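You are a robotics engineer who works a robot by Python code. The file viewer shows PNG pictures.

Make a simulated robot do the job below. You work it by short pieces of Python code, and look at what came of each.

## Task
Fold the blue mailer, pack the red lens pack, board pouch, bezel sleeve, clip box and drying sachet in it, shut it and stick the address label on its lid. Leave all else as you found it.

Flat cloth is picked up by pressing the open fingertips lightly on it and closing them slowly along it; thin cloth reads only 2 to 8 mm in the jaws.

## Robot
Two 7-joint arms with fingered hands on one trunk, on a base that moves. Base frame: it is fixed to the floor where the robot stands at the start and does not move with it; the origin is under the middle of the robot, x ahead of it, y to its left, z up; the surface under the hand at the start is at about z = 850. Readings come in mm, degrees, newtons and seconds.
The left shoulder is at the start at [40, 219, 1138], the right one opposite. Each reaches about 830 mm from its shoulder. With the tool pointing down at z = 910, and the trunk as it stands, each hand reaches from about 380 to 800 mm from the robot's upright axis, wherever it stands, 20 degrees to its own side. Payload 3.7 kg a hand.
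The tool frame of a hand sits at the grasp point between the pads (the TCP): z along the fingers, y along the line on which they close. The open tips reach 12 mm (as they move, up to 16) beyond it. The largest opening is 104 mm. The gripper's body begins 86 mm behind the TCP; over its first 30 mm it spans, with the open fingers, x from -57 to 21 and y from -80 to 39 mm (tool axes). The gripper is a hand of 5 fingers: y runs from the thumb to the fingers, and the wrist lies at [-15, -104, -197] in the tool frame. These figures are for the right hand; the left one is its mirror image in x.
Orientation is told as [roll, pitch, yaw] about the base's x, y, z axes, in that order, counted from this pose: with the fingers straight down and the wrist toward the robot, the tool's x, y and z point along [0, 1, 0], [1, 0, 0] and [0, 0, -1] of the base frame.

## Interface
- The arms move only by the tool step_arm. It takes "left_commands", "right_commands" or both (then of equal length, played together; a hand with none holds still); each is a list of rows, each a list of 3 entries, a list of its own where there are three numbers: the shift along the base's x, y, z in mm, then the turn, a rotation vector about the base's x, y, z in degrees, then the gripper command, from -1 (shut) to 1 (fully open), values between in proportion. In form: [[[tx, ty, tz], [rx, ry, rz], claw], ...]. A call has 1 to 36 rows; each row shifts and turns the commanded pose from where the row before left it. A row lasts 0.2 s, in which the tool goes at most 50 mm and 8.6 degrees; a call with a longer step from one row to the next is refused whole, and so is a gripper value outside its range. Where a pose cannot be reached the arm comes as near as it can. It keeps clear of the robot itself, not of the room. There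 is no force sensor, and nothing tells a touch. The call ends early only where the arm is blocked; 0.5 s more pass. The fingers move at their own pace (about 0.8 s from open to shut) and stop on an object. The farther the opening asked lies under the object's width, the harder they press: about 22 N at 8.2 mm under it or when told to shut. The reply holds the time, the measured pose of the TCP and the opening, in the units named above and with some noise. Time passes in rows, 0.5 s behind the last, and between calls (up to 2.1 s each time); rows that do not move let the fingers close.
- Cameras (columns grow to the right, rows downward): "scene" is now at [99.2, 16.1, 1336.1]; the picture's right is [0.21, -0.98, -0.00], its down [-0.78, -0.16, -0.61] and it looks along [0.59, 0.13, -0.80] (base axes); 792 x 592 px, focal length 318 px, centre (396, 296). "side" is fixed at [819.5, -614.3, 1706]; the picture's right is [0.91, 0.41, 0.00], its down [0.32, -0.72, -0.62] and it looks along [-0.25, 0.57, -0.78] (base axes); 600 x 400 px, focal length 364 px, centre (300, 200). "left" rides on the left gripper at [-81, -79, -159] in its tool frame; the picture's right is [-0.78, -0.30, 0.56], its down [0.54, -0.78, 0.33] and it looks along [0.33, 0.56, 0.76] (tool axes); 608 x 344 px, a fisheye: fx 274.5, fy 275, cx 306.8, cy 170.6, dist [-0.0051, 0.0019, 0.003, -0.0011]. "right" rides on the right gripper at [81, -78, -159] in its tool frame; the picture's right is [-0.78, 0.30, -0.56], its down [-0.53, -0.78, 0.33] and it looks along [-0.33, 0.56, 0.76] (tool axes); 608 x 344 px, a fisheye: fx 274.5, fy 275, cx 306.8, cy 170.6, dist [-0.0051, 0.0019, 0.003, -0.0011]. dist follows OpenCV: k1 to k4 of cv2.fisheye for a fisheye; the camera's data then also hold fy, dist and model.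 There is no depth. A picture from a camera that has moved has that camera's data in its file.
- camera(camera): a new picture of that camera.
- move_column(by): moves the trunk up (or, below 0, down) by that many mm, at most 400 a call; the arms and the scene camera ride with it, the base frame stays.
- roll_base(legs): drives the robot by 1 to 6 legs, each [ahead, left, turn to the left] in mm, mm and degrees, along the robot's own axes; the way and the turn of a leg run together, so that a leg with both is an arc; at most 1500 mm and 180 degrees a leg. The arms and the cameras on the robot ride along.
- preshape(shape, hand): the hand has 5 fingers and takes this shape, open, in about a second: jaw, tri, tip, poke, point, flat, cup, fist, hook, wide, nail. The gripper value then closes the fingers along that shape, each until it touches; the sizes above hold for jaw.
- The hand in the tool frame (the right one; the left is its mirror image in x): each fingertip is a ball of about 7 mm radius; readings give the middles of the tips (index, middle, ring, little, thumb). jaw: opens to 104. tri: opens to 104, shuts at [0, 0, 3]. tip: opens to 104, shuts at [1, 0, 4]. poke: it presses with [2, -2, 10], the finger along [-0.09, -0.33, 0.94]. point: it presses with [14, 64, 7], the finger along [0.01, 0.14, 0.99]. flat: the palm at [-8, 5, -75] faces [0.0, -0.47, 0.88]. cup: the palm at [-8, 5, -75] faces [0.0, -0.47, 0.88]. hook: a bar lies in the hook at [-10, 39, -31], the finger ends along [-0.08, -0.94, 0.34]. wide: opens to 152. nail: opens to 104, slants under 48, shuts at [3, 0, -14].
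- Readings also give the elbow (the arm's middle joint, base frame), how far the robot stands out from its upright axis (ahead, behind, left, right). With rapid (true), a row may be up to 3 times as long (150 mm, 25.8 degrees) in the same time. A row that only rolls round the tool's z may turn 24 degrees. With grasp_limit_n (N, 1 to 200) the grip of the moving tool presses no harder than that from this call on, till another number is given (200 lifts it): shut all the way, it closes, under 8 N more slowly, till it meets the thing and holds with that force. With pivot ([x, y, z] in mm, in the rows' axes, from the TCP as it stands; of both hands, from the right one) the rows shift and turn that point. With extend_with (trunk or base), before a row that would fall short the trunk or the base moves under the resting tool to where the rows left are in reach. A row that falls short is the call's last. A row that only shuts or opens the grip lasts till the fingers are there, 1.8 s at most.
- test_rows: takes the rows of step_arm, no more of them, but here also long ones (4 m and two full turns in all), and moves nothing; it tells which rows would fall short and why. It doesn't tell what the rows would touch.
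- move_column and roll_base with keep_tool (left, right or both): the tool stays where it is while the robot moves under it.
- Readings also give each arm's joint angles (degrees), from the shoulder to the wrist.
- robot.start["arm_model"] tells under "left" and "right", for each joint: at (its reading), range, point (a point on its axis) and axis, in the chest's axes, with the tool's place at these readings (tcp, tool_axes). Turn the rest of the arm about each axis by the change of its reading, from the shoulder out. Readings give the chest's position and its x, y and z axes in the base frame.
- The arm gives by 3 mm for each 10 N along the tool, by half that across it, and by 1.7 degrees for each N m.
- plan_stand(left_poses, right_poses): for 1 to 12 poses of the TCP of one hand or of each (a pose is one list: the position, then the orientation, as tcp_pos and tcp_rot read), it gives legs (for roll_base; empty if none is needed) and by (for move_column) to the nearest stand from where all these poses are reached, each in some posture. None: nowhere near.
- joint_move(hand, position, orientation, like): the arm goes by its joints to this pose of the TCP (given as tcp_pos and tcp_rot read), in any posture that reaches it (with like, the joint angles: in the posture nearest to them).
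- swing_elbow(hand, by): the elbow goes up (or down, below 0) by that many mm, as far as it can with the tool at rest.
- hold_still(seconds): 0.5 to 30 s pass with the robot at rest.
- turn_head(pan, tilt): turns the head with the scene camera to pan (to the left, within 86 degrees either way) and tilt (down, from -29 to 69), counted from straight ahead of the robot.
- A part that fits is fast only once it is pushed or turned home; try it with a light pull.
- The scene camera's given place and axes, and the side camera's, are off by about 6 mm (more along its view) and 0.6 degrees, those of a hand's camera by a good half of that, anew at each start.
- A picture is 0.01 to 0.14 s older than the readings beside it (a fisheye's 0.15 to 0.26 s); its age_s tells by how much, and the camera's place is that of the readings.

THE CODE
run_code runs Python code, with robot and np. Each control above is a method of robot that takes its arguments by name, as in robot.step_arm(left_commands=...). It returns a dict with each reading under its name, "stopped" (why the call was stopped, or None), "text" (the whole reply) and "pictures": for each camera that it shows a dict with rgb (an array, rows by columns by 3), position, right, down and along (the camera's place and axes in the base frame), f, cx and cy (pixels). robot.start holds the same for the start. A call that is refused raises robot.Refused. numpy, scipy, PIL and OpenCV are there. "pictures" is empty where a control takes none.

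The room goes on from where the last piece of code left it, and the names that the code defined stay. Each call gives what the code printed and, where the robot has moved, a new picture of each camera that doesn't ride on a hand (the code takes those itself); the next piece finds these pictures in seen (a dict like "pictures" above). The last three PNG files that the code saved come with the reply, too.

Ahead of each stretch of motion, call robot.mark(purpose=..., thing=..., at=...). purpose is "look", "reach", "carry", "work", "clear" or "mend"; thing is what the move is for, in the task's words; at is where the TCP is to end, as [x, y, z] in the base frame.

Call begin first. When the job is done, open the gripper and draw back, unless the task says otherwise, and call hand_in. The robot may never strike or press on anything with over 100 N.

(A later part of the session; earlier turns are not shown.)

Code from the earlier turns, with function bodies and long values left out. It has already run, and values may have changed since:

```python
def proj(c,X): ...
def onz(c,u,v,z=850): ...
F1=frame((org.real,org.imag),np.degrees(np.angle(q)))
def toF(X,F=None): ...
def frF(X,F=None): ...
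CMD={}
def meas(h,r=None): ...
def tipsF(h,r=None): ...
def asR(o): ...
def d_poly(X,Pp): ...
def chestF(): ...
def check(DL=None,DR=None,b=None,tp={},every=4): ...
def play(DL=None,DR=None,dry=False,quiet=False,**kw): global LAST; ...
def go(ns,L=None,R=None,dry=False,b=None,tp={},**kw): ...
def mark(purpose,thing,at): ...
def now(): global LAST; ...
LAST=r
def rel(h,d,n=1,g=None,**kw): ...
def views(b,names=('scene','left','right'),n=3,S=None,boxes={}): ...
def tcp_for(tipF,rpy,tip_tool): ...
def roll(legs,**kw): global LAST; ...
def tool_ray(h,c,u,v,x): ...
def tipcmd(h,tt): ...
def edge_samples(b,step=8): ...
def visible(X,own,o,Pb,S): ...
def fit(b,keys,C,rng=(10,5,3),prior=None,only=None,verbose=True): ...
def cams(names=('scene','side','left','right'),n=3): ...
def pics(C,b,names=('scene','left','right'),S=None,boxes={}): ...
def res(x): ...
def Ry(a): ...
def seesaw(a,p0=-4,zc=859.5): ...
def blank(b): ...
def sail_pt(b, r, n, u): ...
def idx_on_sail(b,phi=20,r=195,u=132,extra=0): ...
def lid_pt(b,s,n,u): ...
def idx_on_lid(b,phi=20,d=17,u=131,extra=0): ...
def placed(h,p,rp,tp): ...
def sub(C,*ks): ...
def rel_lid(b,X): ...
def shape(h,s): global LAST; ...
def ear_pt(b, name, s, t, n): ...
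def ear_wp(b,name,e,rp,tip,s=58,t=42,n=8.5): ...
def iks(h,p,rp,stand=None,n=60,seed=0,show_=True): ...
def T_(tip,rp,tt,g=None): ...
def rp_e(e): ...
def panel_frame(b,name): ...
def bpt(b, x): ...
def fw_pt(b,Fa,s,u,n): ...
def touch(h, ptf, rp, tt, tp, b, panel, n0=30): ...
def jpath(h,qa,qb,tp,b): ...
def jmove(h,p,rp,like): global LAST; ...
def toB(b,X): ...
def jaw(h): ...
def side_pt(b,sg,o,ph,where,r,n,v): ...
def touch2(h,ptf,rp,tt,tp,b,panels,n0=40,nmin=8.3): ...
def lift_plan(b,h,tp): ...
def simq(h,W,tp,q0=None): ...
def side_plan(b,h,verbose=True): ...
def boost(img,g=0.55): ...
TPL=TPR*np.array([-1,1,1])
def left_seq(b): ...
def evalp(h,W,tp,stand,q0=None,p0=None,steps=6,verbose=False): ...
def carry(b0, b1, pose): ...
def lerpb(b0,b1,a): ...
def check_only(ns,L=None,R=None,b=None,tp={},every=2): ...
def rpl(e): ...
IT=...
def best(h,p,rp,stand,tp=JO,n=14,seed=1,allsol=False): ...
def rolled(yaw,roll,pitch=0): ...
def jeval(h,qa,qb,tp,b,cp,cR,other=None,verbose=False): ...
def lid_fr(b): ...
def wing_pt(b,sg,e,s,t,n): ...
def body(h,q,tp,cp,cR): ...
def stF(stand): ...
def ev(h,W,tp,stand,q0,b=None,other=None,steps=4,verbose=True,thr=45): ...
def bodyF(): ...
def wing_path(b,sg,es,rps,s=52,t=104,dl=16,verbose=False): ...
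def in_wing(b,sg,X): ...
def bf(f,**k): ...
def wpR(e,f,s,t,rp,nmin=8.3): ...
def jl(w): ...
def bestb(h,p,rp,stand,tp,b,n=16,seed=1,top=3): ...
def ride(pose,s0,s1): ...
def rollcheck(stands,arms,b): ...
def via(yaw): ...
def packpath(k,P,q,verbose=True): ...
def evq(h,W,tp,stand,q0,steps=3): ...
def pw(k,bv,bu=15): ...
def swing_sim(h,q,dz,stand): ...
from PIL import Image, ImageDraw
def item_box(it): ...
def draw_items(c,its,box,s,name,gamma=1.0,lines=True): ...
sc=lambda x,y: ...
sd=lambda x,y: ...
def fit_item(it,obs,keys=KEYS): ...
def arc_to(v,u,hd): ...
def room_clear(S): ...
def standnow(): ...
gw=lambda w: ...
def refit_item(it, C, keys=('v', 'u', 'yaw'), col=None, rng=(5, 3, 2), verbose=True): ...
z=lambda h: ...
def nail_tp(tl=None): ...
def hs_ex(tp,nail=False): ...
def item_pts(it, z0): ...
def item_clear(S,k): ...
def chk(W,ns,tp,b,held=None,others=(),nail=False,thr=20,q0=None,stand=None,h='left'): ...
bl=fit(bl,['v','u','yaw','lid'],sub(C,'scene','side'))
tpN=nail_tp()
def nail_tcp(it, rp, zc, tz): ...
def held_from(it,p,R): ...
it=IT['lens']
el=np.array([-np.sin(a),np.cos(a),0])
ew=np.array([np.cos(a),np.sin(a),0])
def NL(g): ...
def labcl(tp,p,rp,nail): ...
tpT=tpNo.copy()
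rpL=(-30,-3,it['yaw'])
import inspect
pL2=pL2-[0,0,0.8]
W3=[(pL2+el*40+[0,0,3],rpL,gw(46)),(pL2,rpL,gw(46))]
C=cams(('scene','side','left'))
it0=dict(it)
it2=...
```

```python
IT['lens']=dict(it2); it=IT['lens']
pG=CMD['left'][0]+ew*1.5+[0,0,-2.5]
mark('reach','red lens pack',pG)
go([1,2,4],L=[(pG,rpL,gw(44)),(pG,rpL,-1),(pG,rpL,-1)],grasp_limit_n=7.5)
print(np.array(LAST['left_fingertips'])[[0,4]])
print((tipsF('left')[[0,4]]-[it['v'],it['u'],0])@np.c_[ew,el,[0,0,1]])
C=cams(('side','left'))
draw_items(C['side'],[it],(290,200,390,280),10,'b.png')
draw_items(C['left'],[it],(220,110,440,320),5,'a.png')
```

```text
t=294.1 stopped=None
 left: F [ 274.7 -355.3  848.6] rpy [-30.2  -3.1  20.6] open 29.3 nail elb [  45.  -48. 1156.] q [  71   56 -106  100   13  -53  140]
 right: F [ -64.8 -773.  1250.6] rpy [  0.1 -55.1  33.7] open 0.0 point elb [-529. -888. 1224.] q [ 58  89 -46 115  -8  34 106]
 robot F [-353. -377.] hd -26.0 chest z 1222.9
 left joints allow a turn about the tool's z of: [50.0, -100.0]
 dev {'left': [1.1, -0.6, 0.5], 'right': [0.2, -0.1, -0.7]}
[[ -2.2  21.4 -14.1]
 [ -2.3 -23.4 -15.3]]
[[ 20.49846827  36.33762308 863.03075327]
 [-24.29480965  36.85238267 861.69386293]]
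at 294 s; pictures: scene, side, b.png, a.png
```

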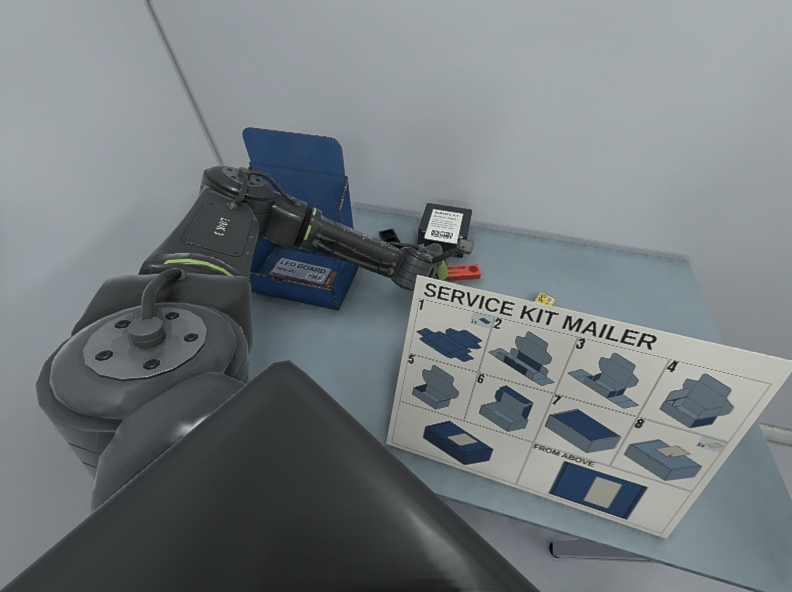

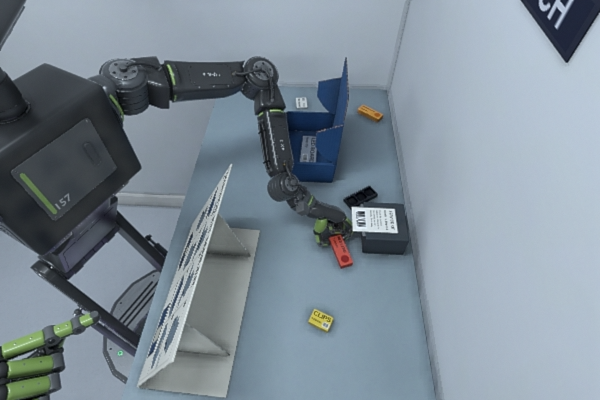

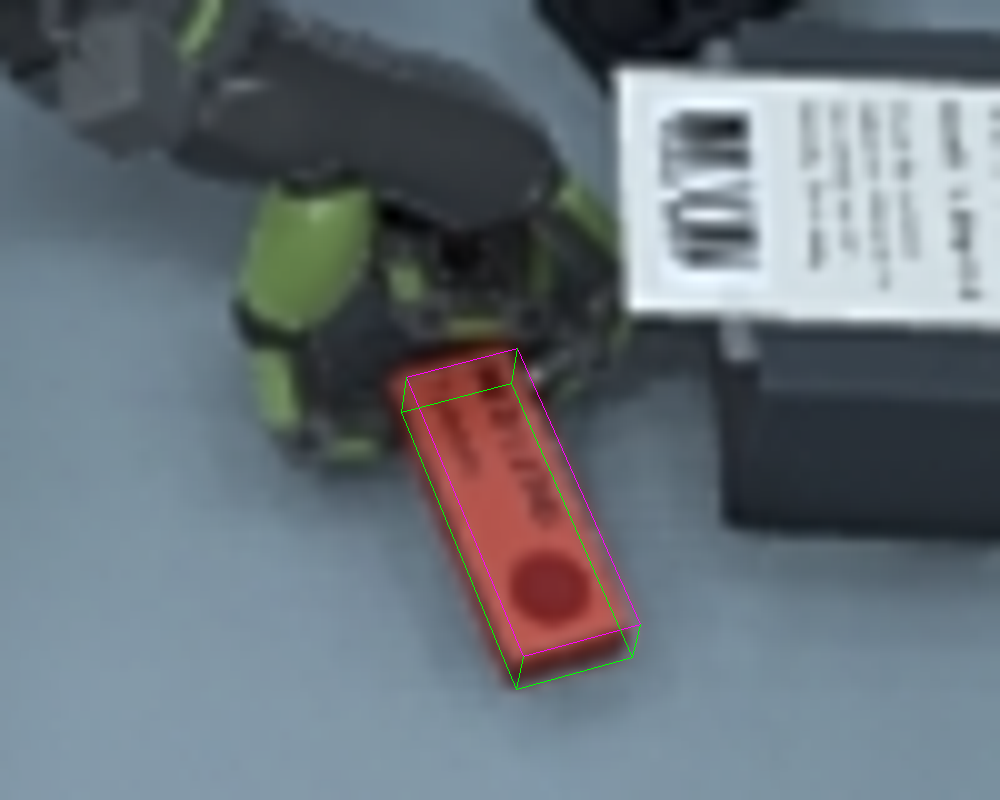

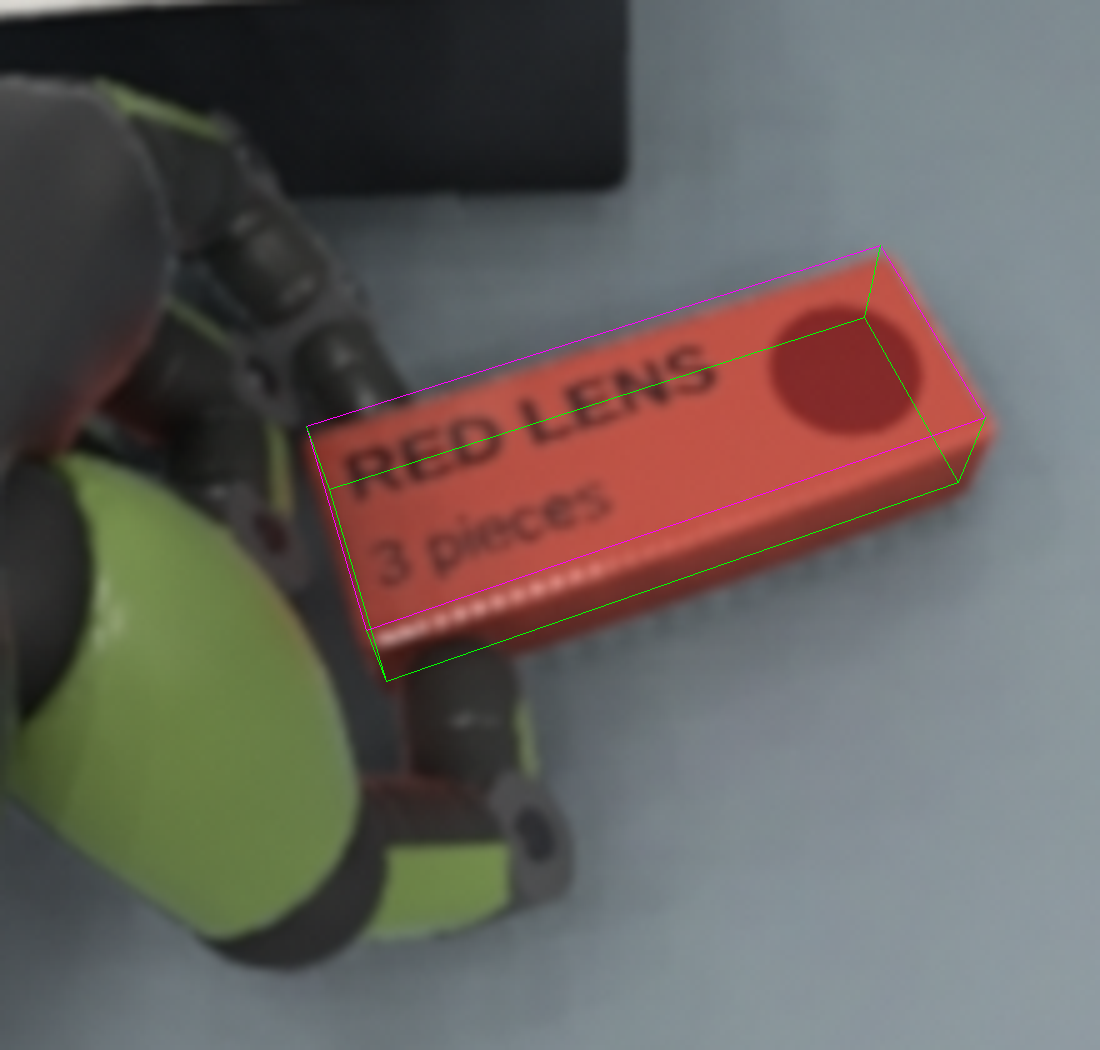

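```python
p_,R_=meas('left'); HL=held_from(it,p_,R_)
Wd=[(pG-ew*14+el*6+[0,0,6],rpL,-1),(pG-ew*45+el*36+[0,0,22],(-30,-3,17),-1)]
chk(Wd,[2,3],nail_tp(),bl,held=HL,nail=True)
mark('carry','red lens pack',Wd[-1][0])
go([2,3],L=Wd,grasp_limit_n=10)
print(np.array(LAST['left_fingertips'])[[0,4]])
C=cams(('side','left'))
def draw_held(c,H,box,s,name):
    p,R=meas('left'); X=(H[:,:3]@R.T+p).reshape(9,3,2,3)
    im=Image.fromarray(c['rgb']).crop(box).resize((int((box[2]-box[0])*s),int((box[3]-box[1])*s)),Image.BICUBIC); d=ImageDraw.Draw(im)
    for k,col in ((0,(0,255,0)),(1,(255,0,255))):
        Q=np.vstack([X[:,0,k],X[::-1,2,k],X[:1,0,k]]); d.line([tuple((q-box[:2])*s) for q in proj(c,frF(Q))],fill=col)
    im.save(name)
draw_held(C['side'],HL,(270,180,370,260),10,'b.png'); draw_held(C['left'],HL,(220,110,440,320),5,'a.png')
```

```text
[ 258 -354  854] [-30  -3  21] q [  71   57 -106  104   13  -55  141] elb [  45  -43 1156] step [9 0] {'table': 1, 'disp': 19, 'label': 10}
  [ 219 -337  870] [-30  -3  17] q [  71   65 -107  114   10  -56  140] elb [  26  -11 1168] step [19  1] {'table': 9, 'label': 16}
t=295.5 stopped=None
 left: F [ 219.2 -337.4  871. ] rpy [-30.1  -3.1  17. ] open 29.1 nail elb [  23.   -9. 1168.] q [  70   65 -107  114    9  -56  140]
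 right: F [ -66.2 -773.6 1251. ] rpy [  0.  -55.1  33.7] open 0.0 point elb [-526. -888. 1229.] q [ 57  89 -46 115  -7  34 105]
 robot F [-353. -377.] hd -26.0 chest z 1225.7
 left joints allow a turn about the tool's z of: [50.0, -90.0]
 dev {'left': [0.4, -0.5, 0.9], 'right': [-1.2, -0.7, -0.3]}
[[ -2.1  20.7 -15.1]
 [ -2.3 -23.4 -15.3]]
at 296 s; pictures: scene, side, b.png, a.png
```

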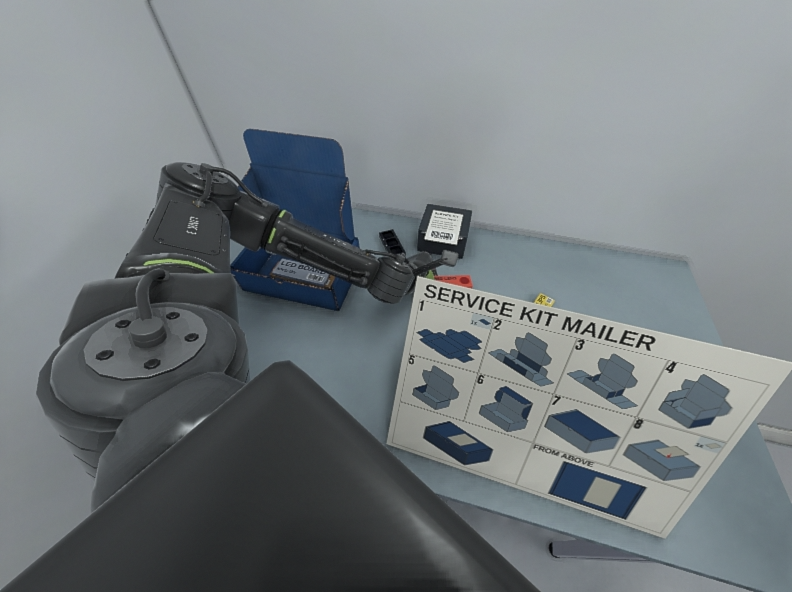

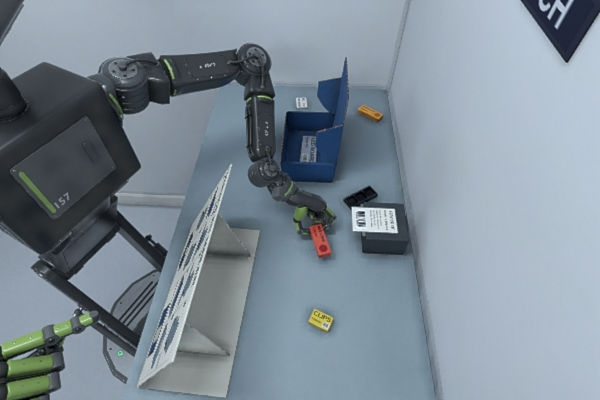

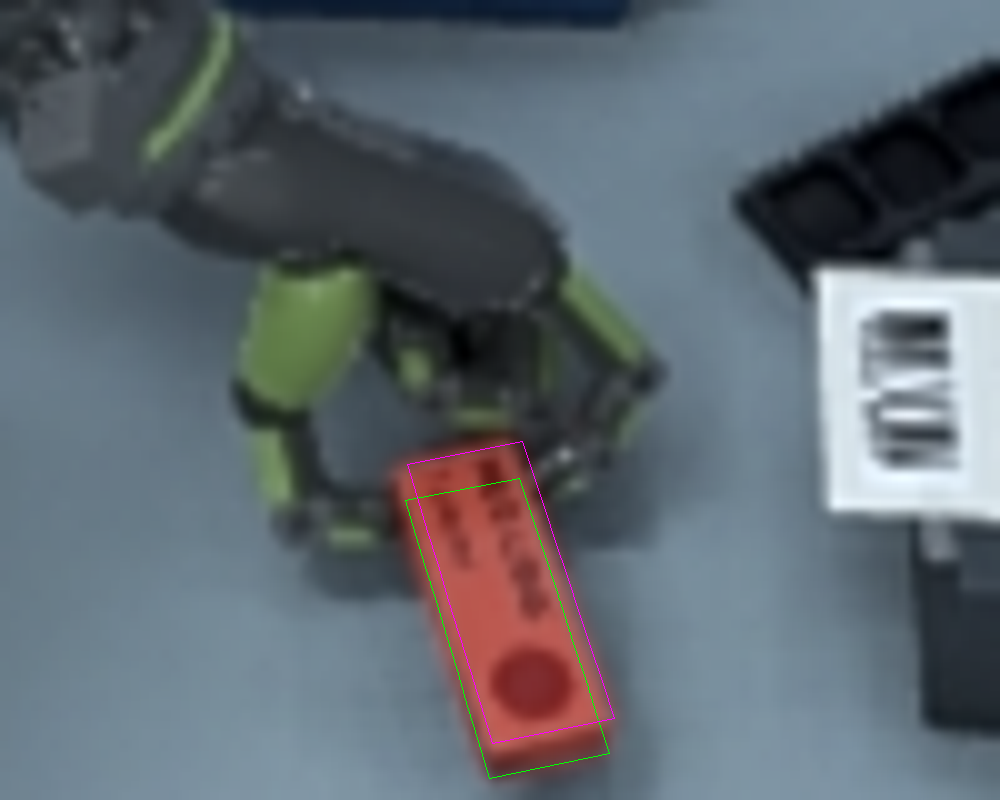

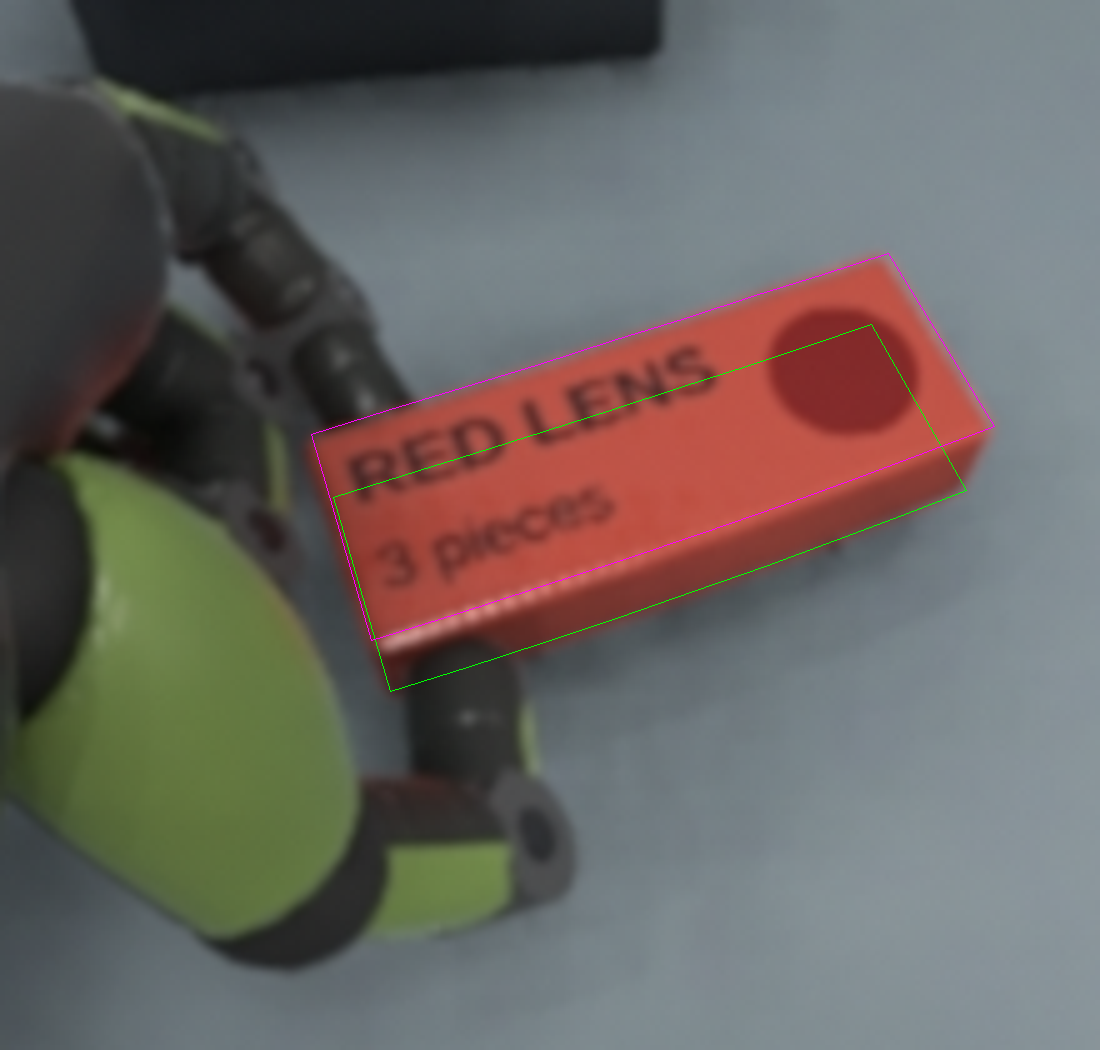

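```python
Pb=blank(bl)
for k in Pb: 
    X=toB(bl,Pb[k]); print(k,X.min(0).round(),X.max(0).round())
cen=HL[:,:3].mean(0); print('lens centre in tool',cen.round(1))
def place_tcp(H,rp,vb,ub,ztop):
    R=asR(rp); X=H[:,:3]@R.T; c=X.mean(0); t=bpt(bl,(vb,ub,0)); return np.array([t[0]-c[0],t[1]-c[1],ztop-X[:,2].min()])
for rp in [(-20,-3,-1),(-24,-3,-1),(-15,-3,-1)]:
    pP=place_tcp(HL,rp,0,-22,868.5); print(rp,pP.round(1),toB(bl,pP).round(1))
    Wc=[([172,-250,930],(-28,-3,7),-1),([122,-140,962],(-24,-3,-1),-1),(pP+[-25,-15,85],rp,-1),(pP+[0,0,40],rp,-1),(pP,rp,-1)]
    chk(Wc,[4,4,4,2,3],nail_tp(),bl,held=HL,nail=True)
```

```text
base [ -76. -120.    0.] [ 76. 120.   0.]
F [ -84. -117.    0.] [-76. 117.  77.]
B [  76. -117.    0.] [ 87. 117.  76.]
lid [  87. -109.   76.] [ 94. 109. 224.]
tuck [  94. -104.  224.] [ 97. 104. 296.]
eFL [-84. 117.   3.] [ -6. 117.  77.]
eBL [  6. 117.   3.] [ 87. 117.  78.]
wL [ 21. 109.  79.] [ 93. 116. 217.]
oL [-78. 120.   0.] [ 78. 122.  79.]
sL [-74. 115.  79.] [ 74. 122.  79.]
iL [-74. 113.   5.] [ 74. 115.  79.]
eFR [ -84. -117.    3.] [  -6. -117.   77.]
eBR [   6. -117.    3.] [  87. -117.   78.]
wR [  21. -114.   79.] [  93. -109.  217.]
oR [ -78. -120.    0.] [  77. -120.   79.]
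sR [ -74. -120.   79.] [  74. -113.   79.]
iR [ -74. -113.    4.] [  74. -113.   79.]
lens centre in tool [-32.4   0.7   6.3]
(-20, -3, -1) [185.4  -5.6 880. ] [ 0.  10.6 28.5]
  [ 172 -250  930] [-28  -3   7] q [  78   90 -109  128   18  -41  117] elb [ -71   79 1216] step [29  3] {}
  [ 122 -140  962] [-24  -3  -1] q [ 66 115 -96 130  47 -20  75] elb [-192  114 1272] step [33  2] {}
  [160 -21 965] [-20  -3  -1] q [  9 123 -67 109  66  17  68] elb [-119   58 1381] step [37  1] {}
  [185  -6 920] [-20  -3  -1] q [  4 113 -64  99  63  17  70] elb [ -93   69 1336] step [29  0] {}
  [185  -6 880] [-20  -3  -1] q [  6 106 -66  95  65  16  64] elb [ -90   80 1298] step [16  0] {'F': (10, 'f4'), 'table': 18, 'base': (16, 'item')}
(-24, -3, -1) [185.5  -6.1 874.8] [ 0.2 10.1 23.3]
  [ 172 -250  930] [-28  -3   7] q [  78   90 -109  128   18  -41  117] elb [ -71   79 1216] step [29  3] {}
  [ 122 -140  962] [-24  -3  -1] q [ 66 115 -96 130  47 -20  75] elb [-192  114 1272] step [34  2] {}
  [160 -21 960] [-24  -3  -1] q [  8 121 -69 106  61  22  74] elb [-114   62 1372] step [37  0] {}
  [185  -6 915] [-24  -3  -1] q [  3 111 -64  96  58  22  76] elb [ -91   72 1326] step [29  0] {}
  [185  -6 875] [-24  -3  -1] q [  4 105 -66  92  59  21  72] elb [ -86   81 1289] step [16  0] {'F': (9, 'f4'), 'table': 18, 'base': (16, 'item'), 'sL': (14, 'palm'), 'iL': (14, 'palm')}
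(-15, -3, -1) [185.2  -5.3 886.4] [-0.1 10.9 34.9]
  [ 172 -250  930] [-28  -3   7] q [  78   90 -109  128   18  -41  117] elb [ -71   79 1216] step [29  3] {}
  [ 122 -140  962] [-24  -3  -1] q [ 65 115 -96 130  47 -20  76] elb [-192  114 1273] step [33  2] {}
  [160 -20 971] [-15  -3  -1] q [ 12 124 -66 112  74   9  58] elb [-129   59 1387] step [37  2] {}
  [185  -5 926] [-15  -3  -1] q [  7 115 -64 103  72  10  58] elb [-102   70 1344] step [29  0] {}
  [185  -5 886] [-15  -3  -1] q [ 16 107 -70  99  77   7  47] elb [-103   86 1301] step [16  0] {'F': (10, 'f4'), 'table': 18, 'base': (16, 'item')}
at 296 s; pictures: none, as the robot has not moved
```

```python
rpP=(-22,-3,-1); pP=place_tcp(HL,rpP,0,-22,868.5)
Wc=[([172,-250,930],(-28,-3,7),-1),([122,-140,962],(-24,-3,-1),-1),(pP+[-22,-15,85],rpP,-1),(pP+[0,0,40],rpP,-1),(pP+[0,0,6],rpP,-1)]
ns=[4,4,4,2,3]
qe=chk(Wc,ns,nail_tp(),bl,held=HL,nail=True,thr=35)
go(ns,L=Wc,dry=True)
```

```text
[ 172 -250  930] [-28  -3   7] q [  78   90 -109  128   18  -41  117] elb [ -71   79 1216] step [29  3] {'board': 51}
  [ 122 -140  962] [-24  -3  -1] q [ 66 115 -96 130  47 -20  75] elb [-192  114 1272] step [34  2] {'wR': (22, 'pip'), 'oR': (32, 'item'), 'sR': (32, 'item'), 'F': (35, 'item'), 'iR': (33, 'item')}
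  [163 -21 962] [-22  -3  -1] q [  7 122 -67 107  63  19  72] elb [-114   59 1376] step [37  1] {'F': (32, 'item'), 'eFR': (27, 'item'), 'wR': (34, 'f0'), 'oR': (24, 'item'), 'sR': (24, 'item'), 'iR': (25, 'item')}
  [185  -6 917] [-22  -3  -1] q [  3 113 -64  97  60  20  73] elb [ -91   70 1331] step [28  0] {'wL': (21, 'palm'), 'F': (28, 'f4'), 'B': (34, 'pip'), 'lid': (26, 'pip')}
  [185  -6 883] [-22  -3  -1] q [  5 107 -65  94  62  19  69] elb [ -88   79 1300] step [15  0] {'F': (10, 'f4'), 'B': (23, 'pip'), 'lid': (24, 'pip'), 'wL': (24, 'palm'), 'sL': (23, 'palm'), 'iL': (23, 'palm'), 'table': 24, 'base': (22, 'item'), 'eBL': (30, 'f3'), 'oL': (29, 'palm'), 'eFL': (32, 'palm')}
 check {'ltable': (38, 16)} {'left': [5, 107, -65, 94, 62, 19, 69], 'right': [57, 88, -47, 114, -8, 35, 106]}
 max step {'left_commands': (37, np.float64(2.5))}
 test: ['every row is in reach']
at 296 s; pictures: scene, side
```

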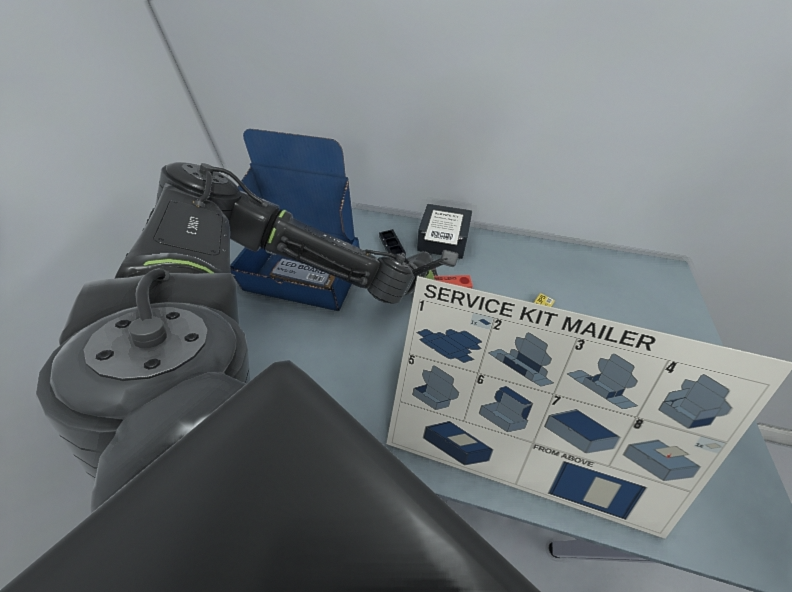

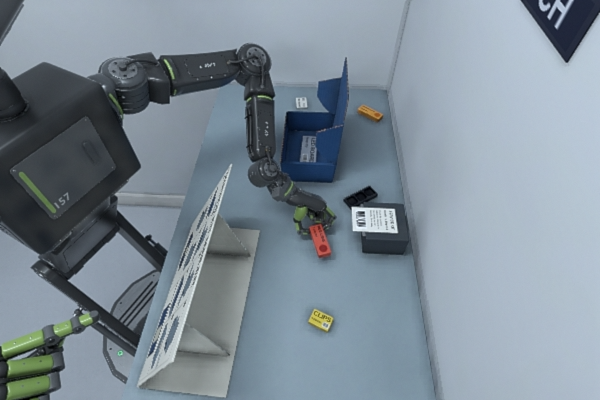

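```python
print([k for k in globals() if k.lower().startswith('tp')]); print(TPL.keys() if hasattr(TPL,'keys') else TPL)
sv=CMD['left']; CMD['left']=(pP,asR(rpP))
ic=IT['clips']
for rp in [(-20,0,-24.6),(-10,0,-24.6),(0,0,-24.6)]:
    print(rp)
    Wn=[(pP+[0,0,40],rpP,0),(pP+[-22,-15,85],rpP,0),([122,-140,962],(-20,-3,-5),0),([185,-300,950],(rp[0],0,-15),0),([225,-520,920],rp,0),([ic['v'],ic['u'],856],rp,0)]
    chk(Wn,[2,2,5,5,6,3],NL,bl,nail=True,q0=qe,thr=35)
CMD['left']=sv
```

```text
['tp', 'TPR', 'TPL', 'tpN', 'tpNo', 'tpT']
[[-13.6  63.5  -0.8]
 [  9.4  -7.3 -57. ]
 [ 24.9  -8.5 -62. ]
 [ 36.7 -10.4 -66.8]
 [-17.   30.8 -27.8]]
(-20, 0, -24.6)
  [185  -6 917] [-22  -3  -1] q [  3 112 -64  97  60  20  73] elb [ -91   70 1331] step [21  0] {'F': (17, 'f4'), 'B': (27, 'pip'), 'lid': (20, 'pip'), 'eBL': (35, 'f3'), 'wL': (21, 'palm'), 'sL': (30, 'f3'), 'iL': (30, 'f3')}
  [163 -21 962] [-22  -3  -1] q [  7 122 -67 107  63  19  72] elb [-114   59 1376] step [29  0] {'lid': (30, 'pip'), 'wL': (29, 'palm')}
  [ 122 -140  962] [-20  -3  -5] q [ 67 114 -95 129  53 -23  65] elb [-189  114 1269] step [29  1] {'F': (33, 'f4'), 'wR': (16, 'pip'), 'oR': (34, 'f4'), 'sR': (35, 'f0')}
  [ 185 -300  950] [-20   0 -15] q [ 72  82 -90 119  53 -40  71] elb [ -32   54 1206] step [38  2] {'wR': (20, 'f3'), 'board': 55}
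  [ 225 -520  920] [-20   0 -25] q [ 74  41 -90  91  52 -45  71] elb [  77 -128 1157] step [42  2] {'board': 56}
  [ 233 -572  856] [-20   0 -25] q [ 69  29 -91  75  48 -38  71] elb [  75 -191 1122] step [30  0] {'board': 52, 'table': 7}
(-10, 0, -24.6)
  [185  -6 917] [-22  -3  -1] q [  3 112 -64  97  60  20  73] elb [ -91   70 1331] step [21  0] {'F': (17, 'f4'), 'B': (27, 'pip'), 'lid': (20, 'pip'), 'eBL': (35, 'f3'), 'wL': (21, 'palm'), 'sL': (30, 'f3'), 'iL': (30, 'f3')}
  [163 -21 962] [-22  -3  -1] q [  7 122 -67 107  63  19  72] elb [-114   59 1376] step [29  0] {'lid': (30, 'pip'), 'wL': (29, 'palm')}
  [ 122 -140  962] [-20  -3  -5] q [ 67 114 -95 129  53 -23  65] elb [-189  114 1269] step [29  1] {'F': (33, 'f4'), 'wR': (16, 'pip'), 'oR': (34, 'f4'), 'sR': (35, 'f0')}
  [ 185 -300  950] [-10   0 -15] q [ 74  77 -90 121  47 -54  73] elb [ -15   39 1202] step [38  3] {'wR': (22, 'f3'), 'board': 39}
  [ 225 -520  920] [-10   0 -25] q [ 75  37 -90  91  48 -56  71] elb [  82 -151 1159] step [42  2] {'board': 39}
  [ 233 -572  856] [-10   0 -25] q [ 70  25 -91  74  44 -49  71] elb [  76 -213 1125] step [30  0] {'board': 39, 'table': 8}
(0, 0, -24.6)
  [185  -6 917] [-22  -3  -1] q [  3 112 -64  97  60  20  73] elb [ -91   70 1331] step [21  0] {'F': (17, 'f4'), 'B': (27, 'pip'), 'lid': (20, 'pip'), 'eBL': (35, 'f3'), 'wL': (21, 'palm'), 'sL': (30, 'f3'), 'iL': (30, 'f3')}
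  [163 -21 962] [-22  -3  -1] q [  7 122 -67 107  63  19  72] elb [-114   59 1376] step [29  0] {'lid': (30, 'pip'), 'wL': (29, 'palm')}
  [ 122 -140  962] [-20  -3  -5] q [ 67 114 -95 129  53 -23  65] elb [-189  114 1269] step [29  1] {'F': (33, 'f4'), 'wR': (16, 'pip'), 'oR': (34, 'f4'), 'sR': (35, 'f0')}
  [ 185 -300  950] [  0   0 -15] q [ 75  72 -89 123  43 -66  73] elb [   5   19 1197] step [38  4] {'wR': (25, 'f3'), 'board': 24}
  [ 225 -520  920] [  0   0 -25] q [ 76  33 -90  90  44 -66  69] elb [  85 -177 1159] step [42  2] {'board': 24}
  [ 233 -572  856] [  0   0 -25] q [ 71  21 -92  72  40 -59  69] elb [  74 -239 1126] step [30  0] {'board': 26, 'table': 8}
at 296 s; pictures: none, as the robot has not moved
```

```python
ns=[4,4,5,2,3]
mark('carry','red lens pack',pP)
go(ns,L=Wc)
print(np.array(LAST['left_fingertips'])[[0,4]], toB(bl,meas('left')[0]).round(1))
C=cams(('scene','side','left'))
draw_held(C['side'],HL,(265,90,365,190),9,'b.png'); draw_held(C['left'],HL,(120,40,520,344),3,'a.png')
```

```text
t=300.0 stopped=None
 left: F [184.9  -6.4 883.4] rpy [-22.1  -3.1  -0.9] open 29.0 nail elb [ -95.   85. 1298.] q [ 12 106 -70  95  57  17  72]
 right: F [ -65.1 -771.8 1250.3] rpy [  0.2 -55.   33.8] open 0.0 point elb [-531. -889. 1222.] q [ 58  89 -46 115  -8  34 106]
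 robot F [-353. -377.] hd -26.0 chest z 1223.5
 left joints allow a turn about the tool's z of: [120.0, -190.0]
 dev {'left': [-0.6, -0.6, 0.0], 'right': [-0.1, 1.1, -1.0]}
[[ -2.1  20.7 -15.1]
 [ -2.3 -23.4 -15.3]] [-0.4  9.7 31.9]
at 300 s; pictures: scene, side, b.png, a.png
```

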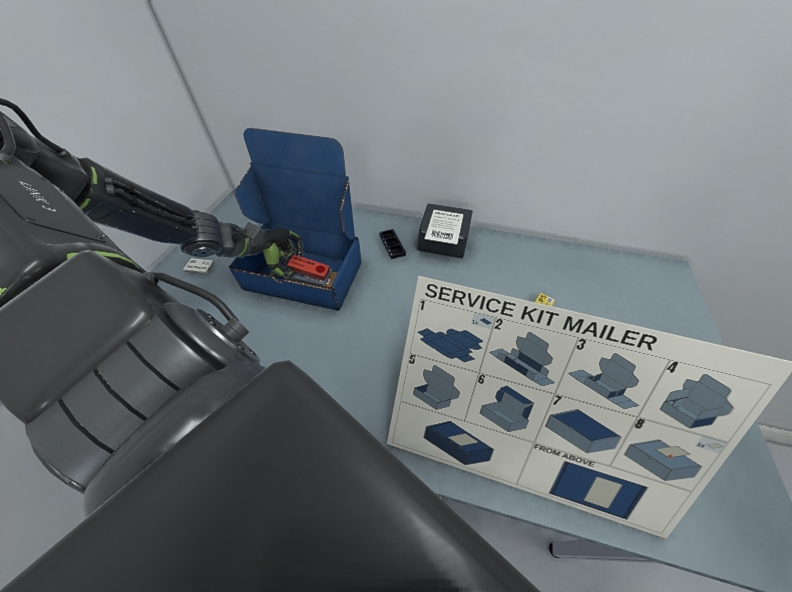

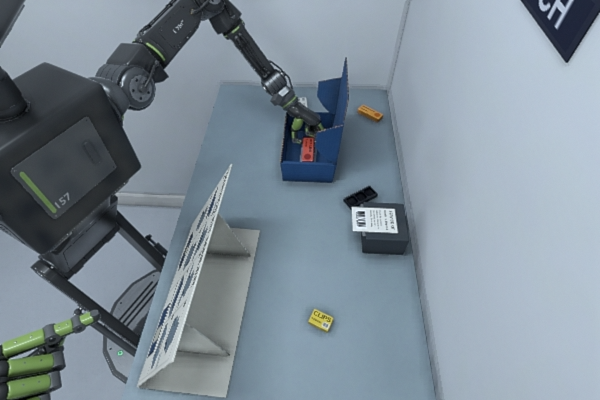

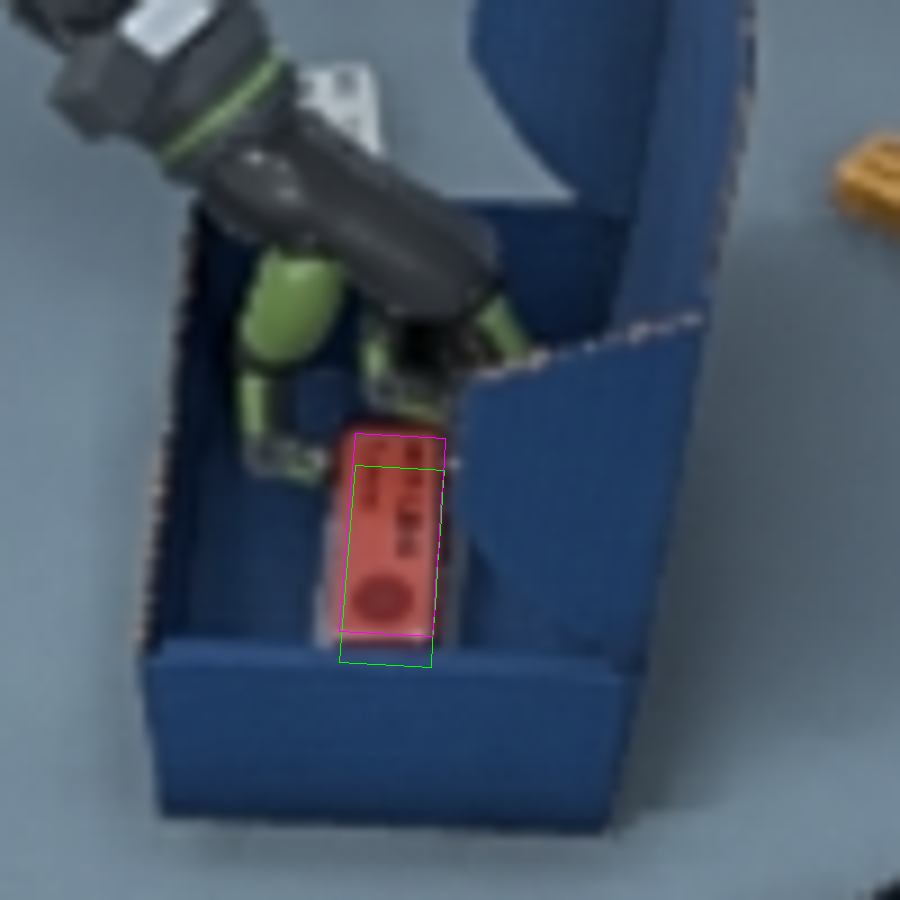

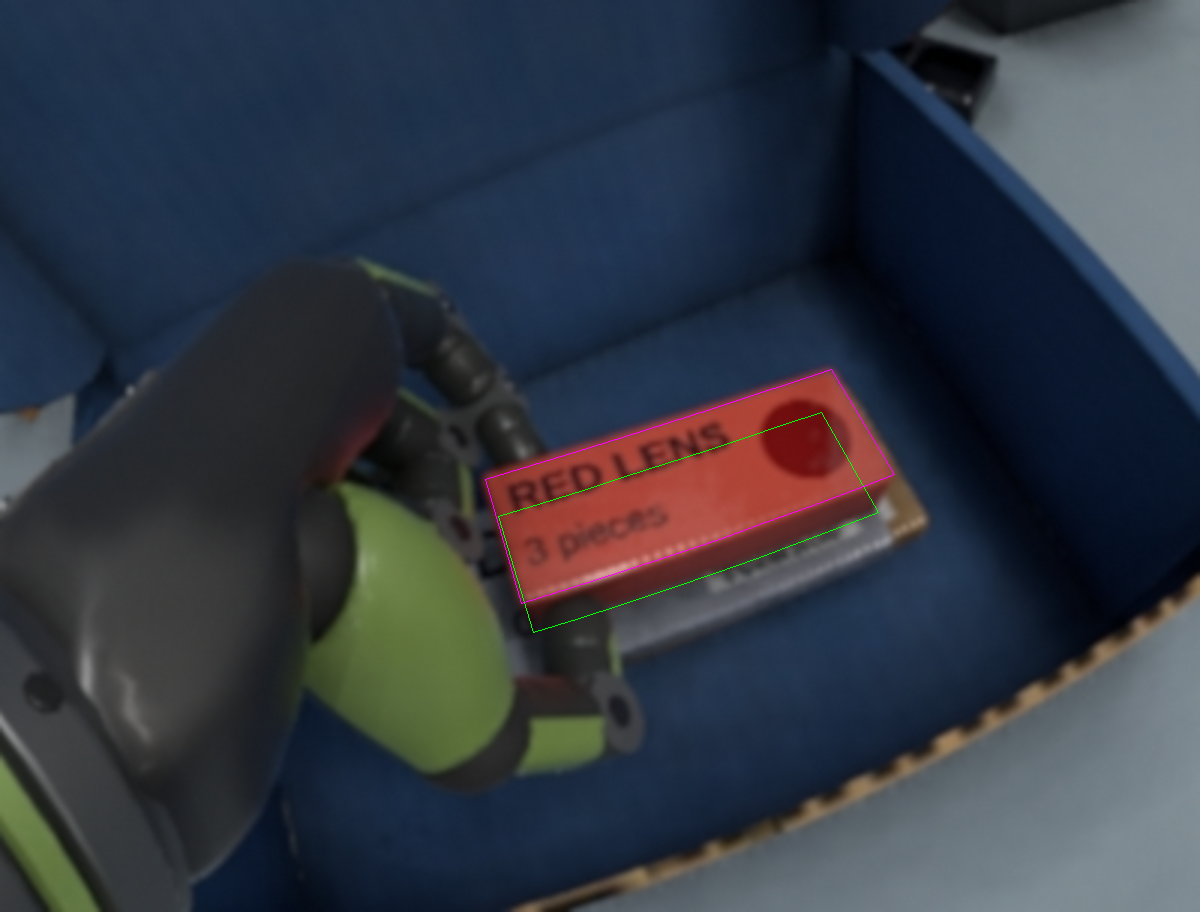

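```python
c=C['left']; p,R=meas('left')
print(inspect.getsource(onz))
def ray(c,uv):
    X=onz(c,uv,800.); o=np.array(c['position']); d=X-o
    if d@c['along']<0: d=-d
    return o,d/np.linalg.norm(d)
for nm,uv in (('mid DIP open46',(220+303/5,110+512/5)),('mid DIP 31',(220+268/5,110+532/5)),('mid low46',(220+300/5,110+585/5)),('idx DIP 46',(220+250/5,110+340/5)),('idx DIP 31',(220+262/5,110+377/5)),('thumb IP 46',(220+545/5,110+888/5))):
    o,d=ray(c,np.array(uv)); o=(toF(o)-p)@R; d=(F1[1].T@d)@R
    print(nm,[ (o+d*(x-o[0])/d[0]).round(1).tolist() for x in (-12,-8,0,3,8)])
print(tpT); print(tpN)
```

```text
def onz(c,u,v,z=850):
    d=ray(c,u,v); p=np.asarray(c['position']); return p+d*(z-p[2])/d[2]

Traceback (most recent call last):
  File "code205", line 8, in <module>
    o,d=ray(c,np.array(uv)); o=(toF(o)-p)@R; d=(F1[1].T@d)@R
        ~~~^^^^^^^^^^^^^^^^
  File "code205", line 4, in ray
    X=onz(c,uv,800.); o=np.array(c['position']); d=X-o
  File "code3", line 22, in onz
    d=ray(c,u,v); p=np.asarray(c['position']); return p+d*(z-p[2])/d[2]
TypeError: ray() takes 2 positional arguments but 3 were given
at 300 s; pictures: none, as the robot has not moved
```

```python
import linecache
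src=''.join(linecache.getlines('code3')); i=src.find('def ray'); j=src.find('\ndef ',i+5); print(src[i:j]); exec(src[i:j])
for nm,uv in (('mid DIP open46',(220+303/5,110+512/5)),('mid DIP 31',(220+268/5,110+532/5)),('mid low46',(220+300/5,110+585/5)),('idx DIP 46',(220+250/5,110+340/5)),('idx DIP 31',(220+262/5,110+377/5)),('thumb IP 46',(220+545/5,110+888/5))):
    d=ray(c,*uv); o=(toF(c['position'])-p)@R; d=(F1[1].T@d)@R
    print(nm,[ (o+d*(x-o[0])/d[0]).round(1).tolist() for x in (-12,-8,0,3,8)])
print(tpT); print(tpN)
```

```text
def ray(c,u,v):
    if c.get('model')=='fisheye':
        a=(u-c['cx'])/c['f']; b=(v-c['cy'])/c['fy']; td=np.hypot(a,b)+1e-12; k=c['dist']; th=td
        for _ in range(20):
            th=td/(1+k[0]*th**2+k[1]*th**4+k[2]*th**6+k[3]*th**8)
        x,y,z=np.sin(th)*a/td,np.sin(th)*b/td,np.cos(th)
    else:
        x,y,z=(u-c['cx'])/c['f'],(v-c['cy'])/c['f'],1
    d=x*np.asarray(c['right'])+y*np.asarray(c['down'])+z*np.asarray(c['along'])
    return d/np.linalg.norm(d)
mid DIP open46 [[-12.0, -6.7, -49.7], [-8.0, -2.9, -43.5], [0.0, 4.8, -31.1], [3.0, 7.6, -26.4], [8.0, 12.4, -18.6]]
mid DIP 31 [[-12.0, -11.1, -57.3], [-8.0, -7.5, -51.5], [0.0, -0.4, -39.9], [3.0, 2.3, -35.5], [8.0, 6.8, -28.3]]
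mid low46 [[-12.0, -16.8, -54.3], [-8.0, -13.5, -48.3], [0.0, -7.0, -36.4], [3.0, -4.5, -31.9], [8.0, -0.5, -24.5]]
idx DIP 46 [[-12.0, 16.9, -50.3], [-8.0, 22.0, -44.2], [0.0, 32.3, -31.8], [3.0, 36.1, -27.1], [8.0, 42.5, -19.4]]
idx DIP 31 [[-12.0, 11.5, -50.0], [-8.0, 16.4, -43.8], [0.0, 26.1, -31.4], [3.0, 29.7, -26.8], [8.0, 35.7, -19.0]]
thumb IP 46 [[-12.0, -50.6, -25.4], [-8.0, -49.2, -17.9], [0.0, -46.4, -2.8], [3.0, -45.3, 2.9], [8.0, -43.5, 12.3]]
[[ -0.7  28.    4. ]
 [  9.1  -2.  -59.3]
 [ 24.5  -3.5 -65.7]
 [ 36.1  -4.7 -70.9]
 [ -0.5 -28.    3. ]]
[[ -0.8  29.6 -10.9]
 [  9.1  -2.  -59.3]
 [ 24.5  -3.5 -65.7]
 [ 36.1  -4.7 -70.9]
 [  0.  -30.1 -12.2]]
at 300 s; pictures: none, as the robot has not moved
```

```python
pD=pP.copy(); pD[2]=865.3; pD[:2]+=[0.5,0.5]
mark('carry','red lens pack',pD)
go([3,1],L=[(pD,rpP,-1),(pD,rpP,-1)],quiet=True)
pU=pD+[0,4,22]
mark('clear','red lens pack',pU)
go([1,2,2],L=[(pD,rpP,gw(38)),(pD+[0,2.5,2],rpP,gw(41)),(pU,rpP,gw(43))],grasp_limit_n=200)
print(np.array(LAST['left_fingertips']))
C=cams(('scene','side','left'))
it={**it,'v':185.3,'u':-38.2,'yaw':-1,'z':867.5}
draw_items(C['left'],[it],(120,40,520,344),3,'a.png'); draw_items(C['scene'],[it],(220,200,380,320),6,'b.png')
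```

```text
dev {'left': [-0.6, -1.6, 3.2], 'right': [-0.7, 0.2, -0.1]}
t=302.8 stopped=None
 left: F [186.3  -3.1 885.9] rpy [-22.1  -3.1  -1. ] open 41.4 nail elb [ -97.   79. 1297.] q [ 11 107 -70  94  56  18  73]
 right: F [ -65.1 -772.5 1251.2] rpy [  0.1 -55.   33.9] open 0.0 point elb [-531. -889. 1222.] q [ 58  89 -46 115  -8  34 106]
 robot F [-353. -377.] hd -26.0 chest z 1225.2
 left joints allow a turn about the tool's z of: [120.0, -10.0]
 dev {'left': [0.3, -1.8, -1.4], 'right': [-0.1, 0.5, -0.1]}
[[ -1.6  28.1 -13.5]
 [  9.3  -4.2 -47.4]
 [ 25.3  -7.  -58.4]
 [ 37.2  -7.9 -63.6]
 [ -0.9 -29.7 -15.2]]
at 303 s; pictures: scene, side, a.png, b.png
```

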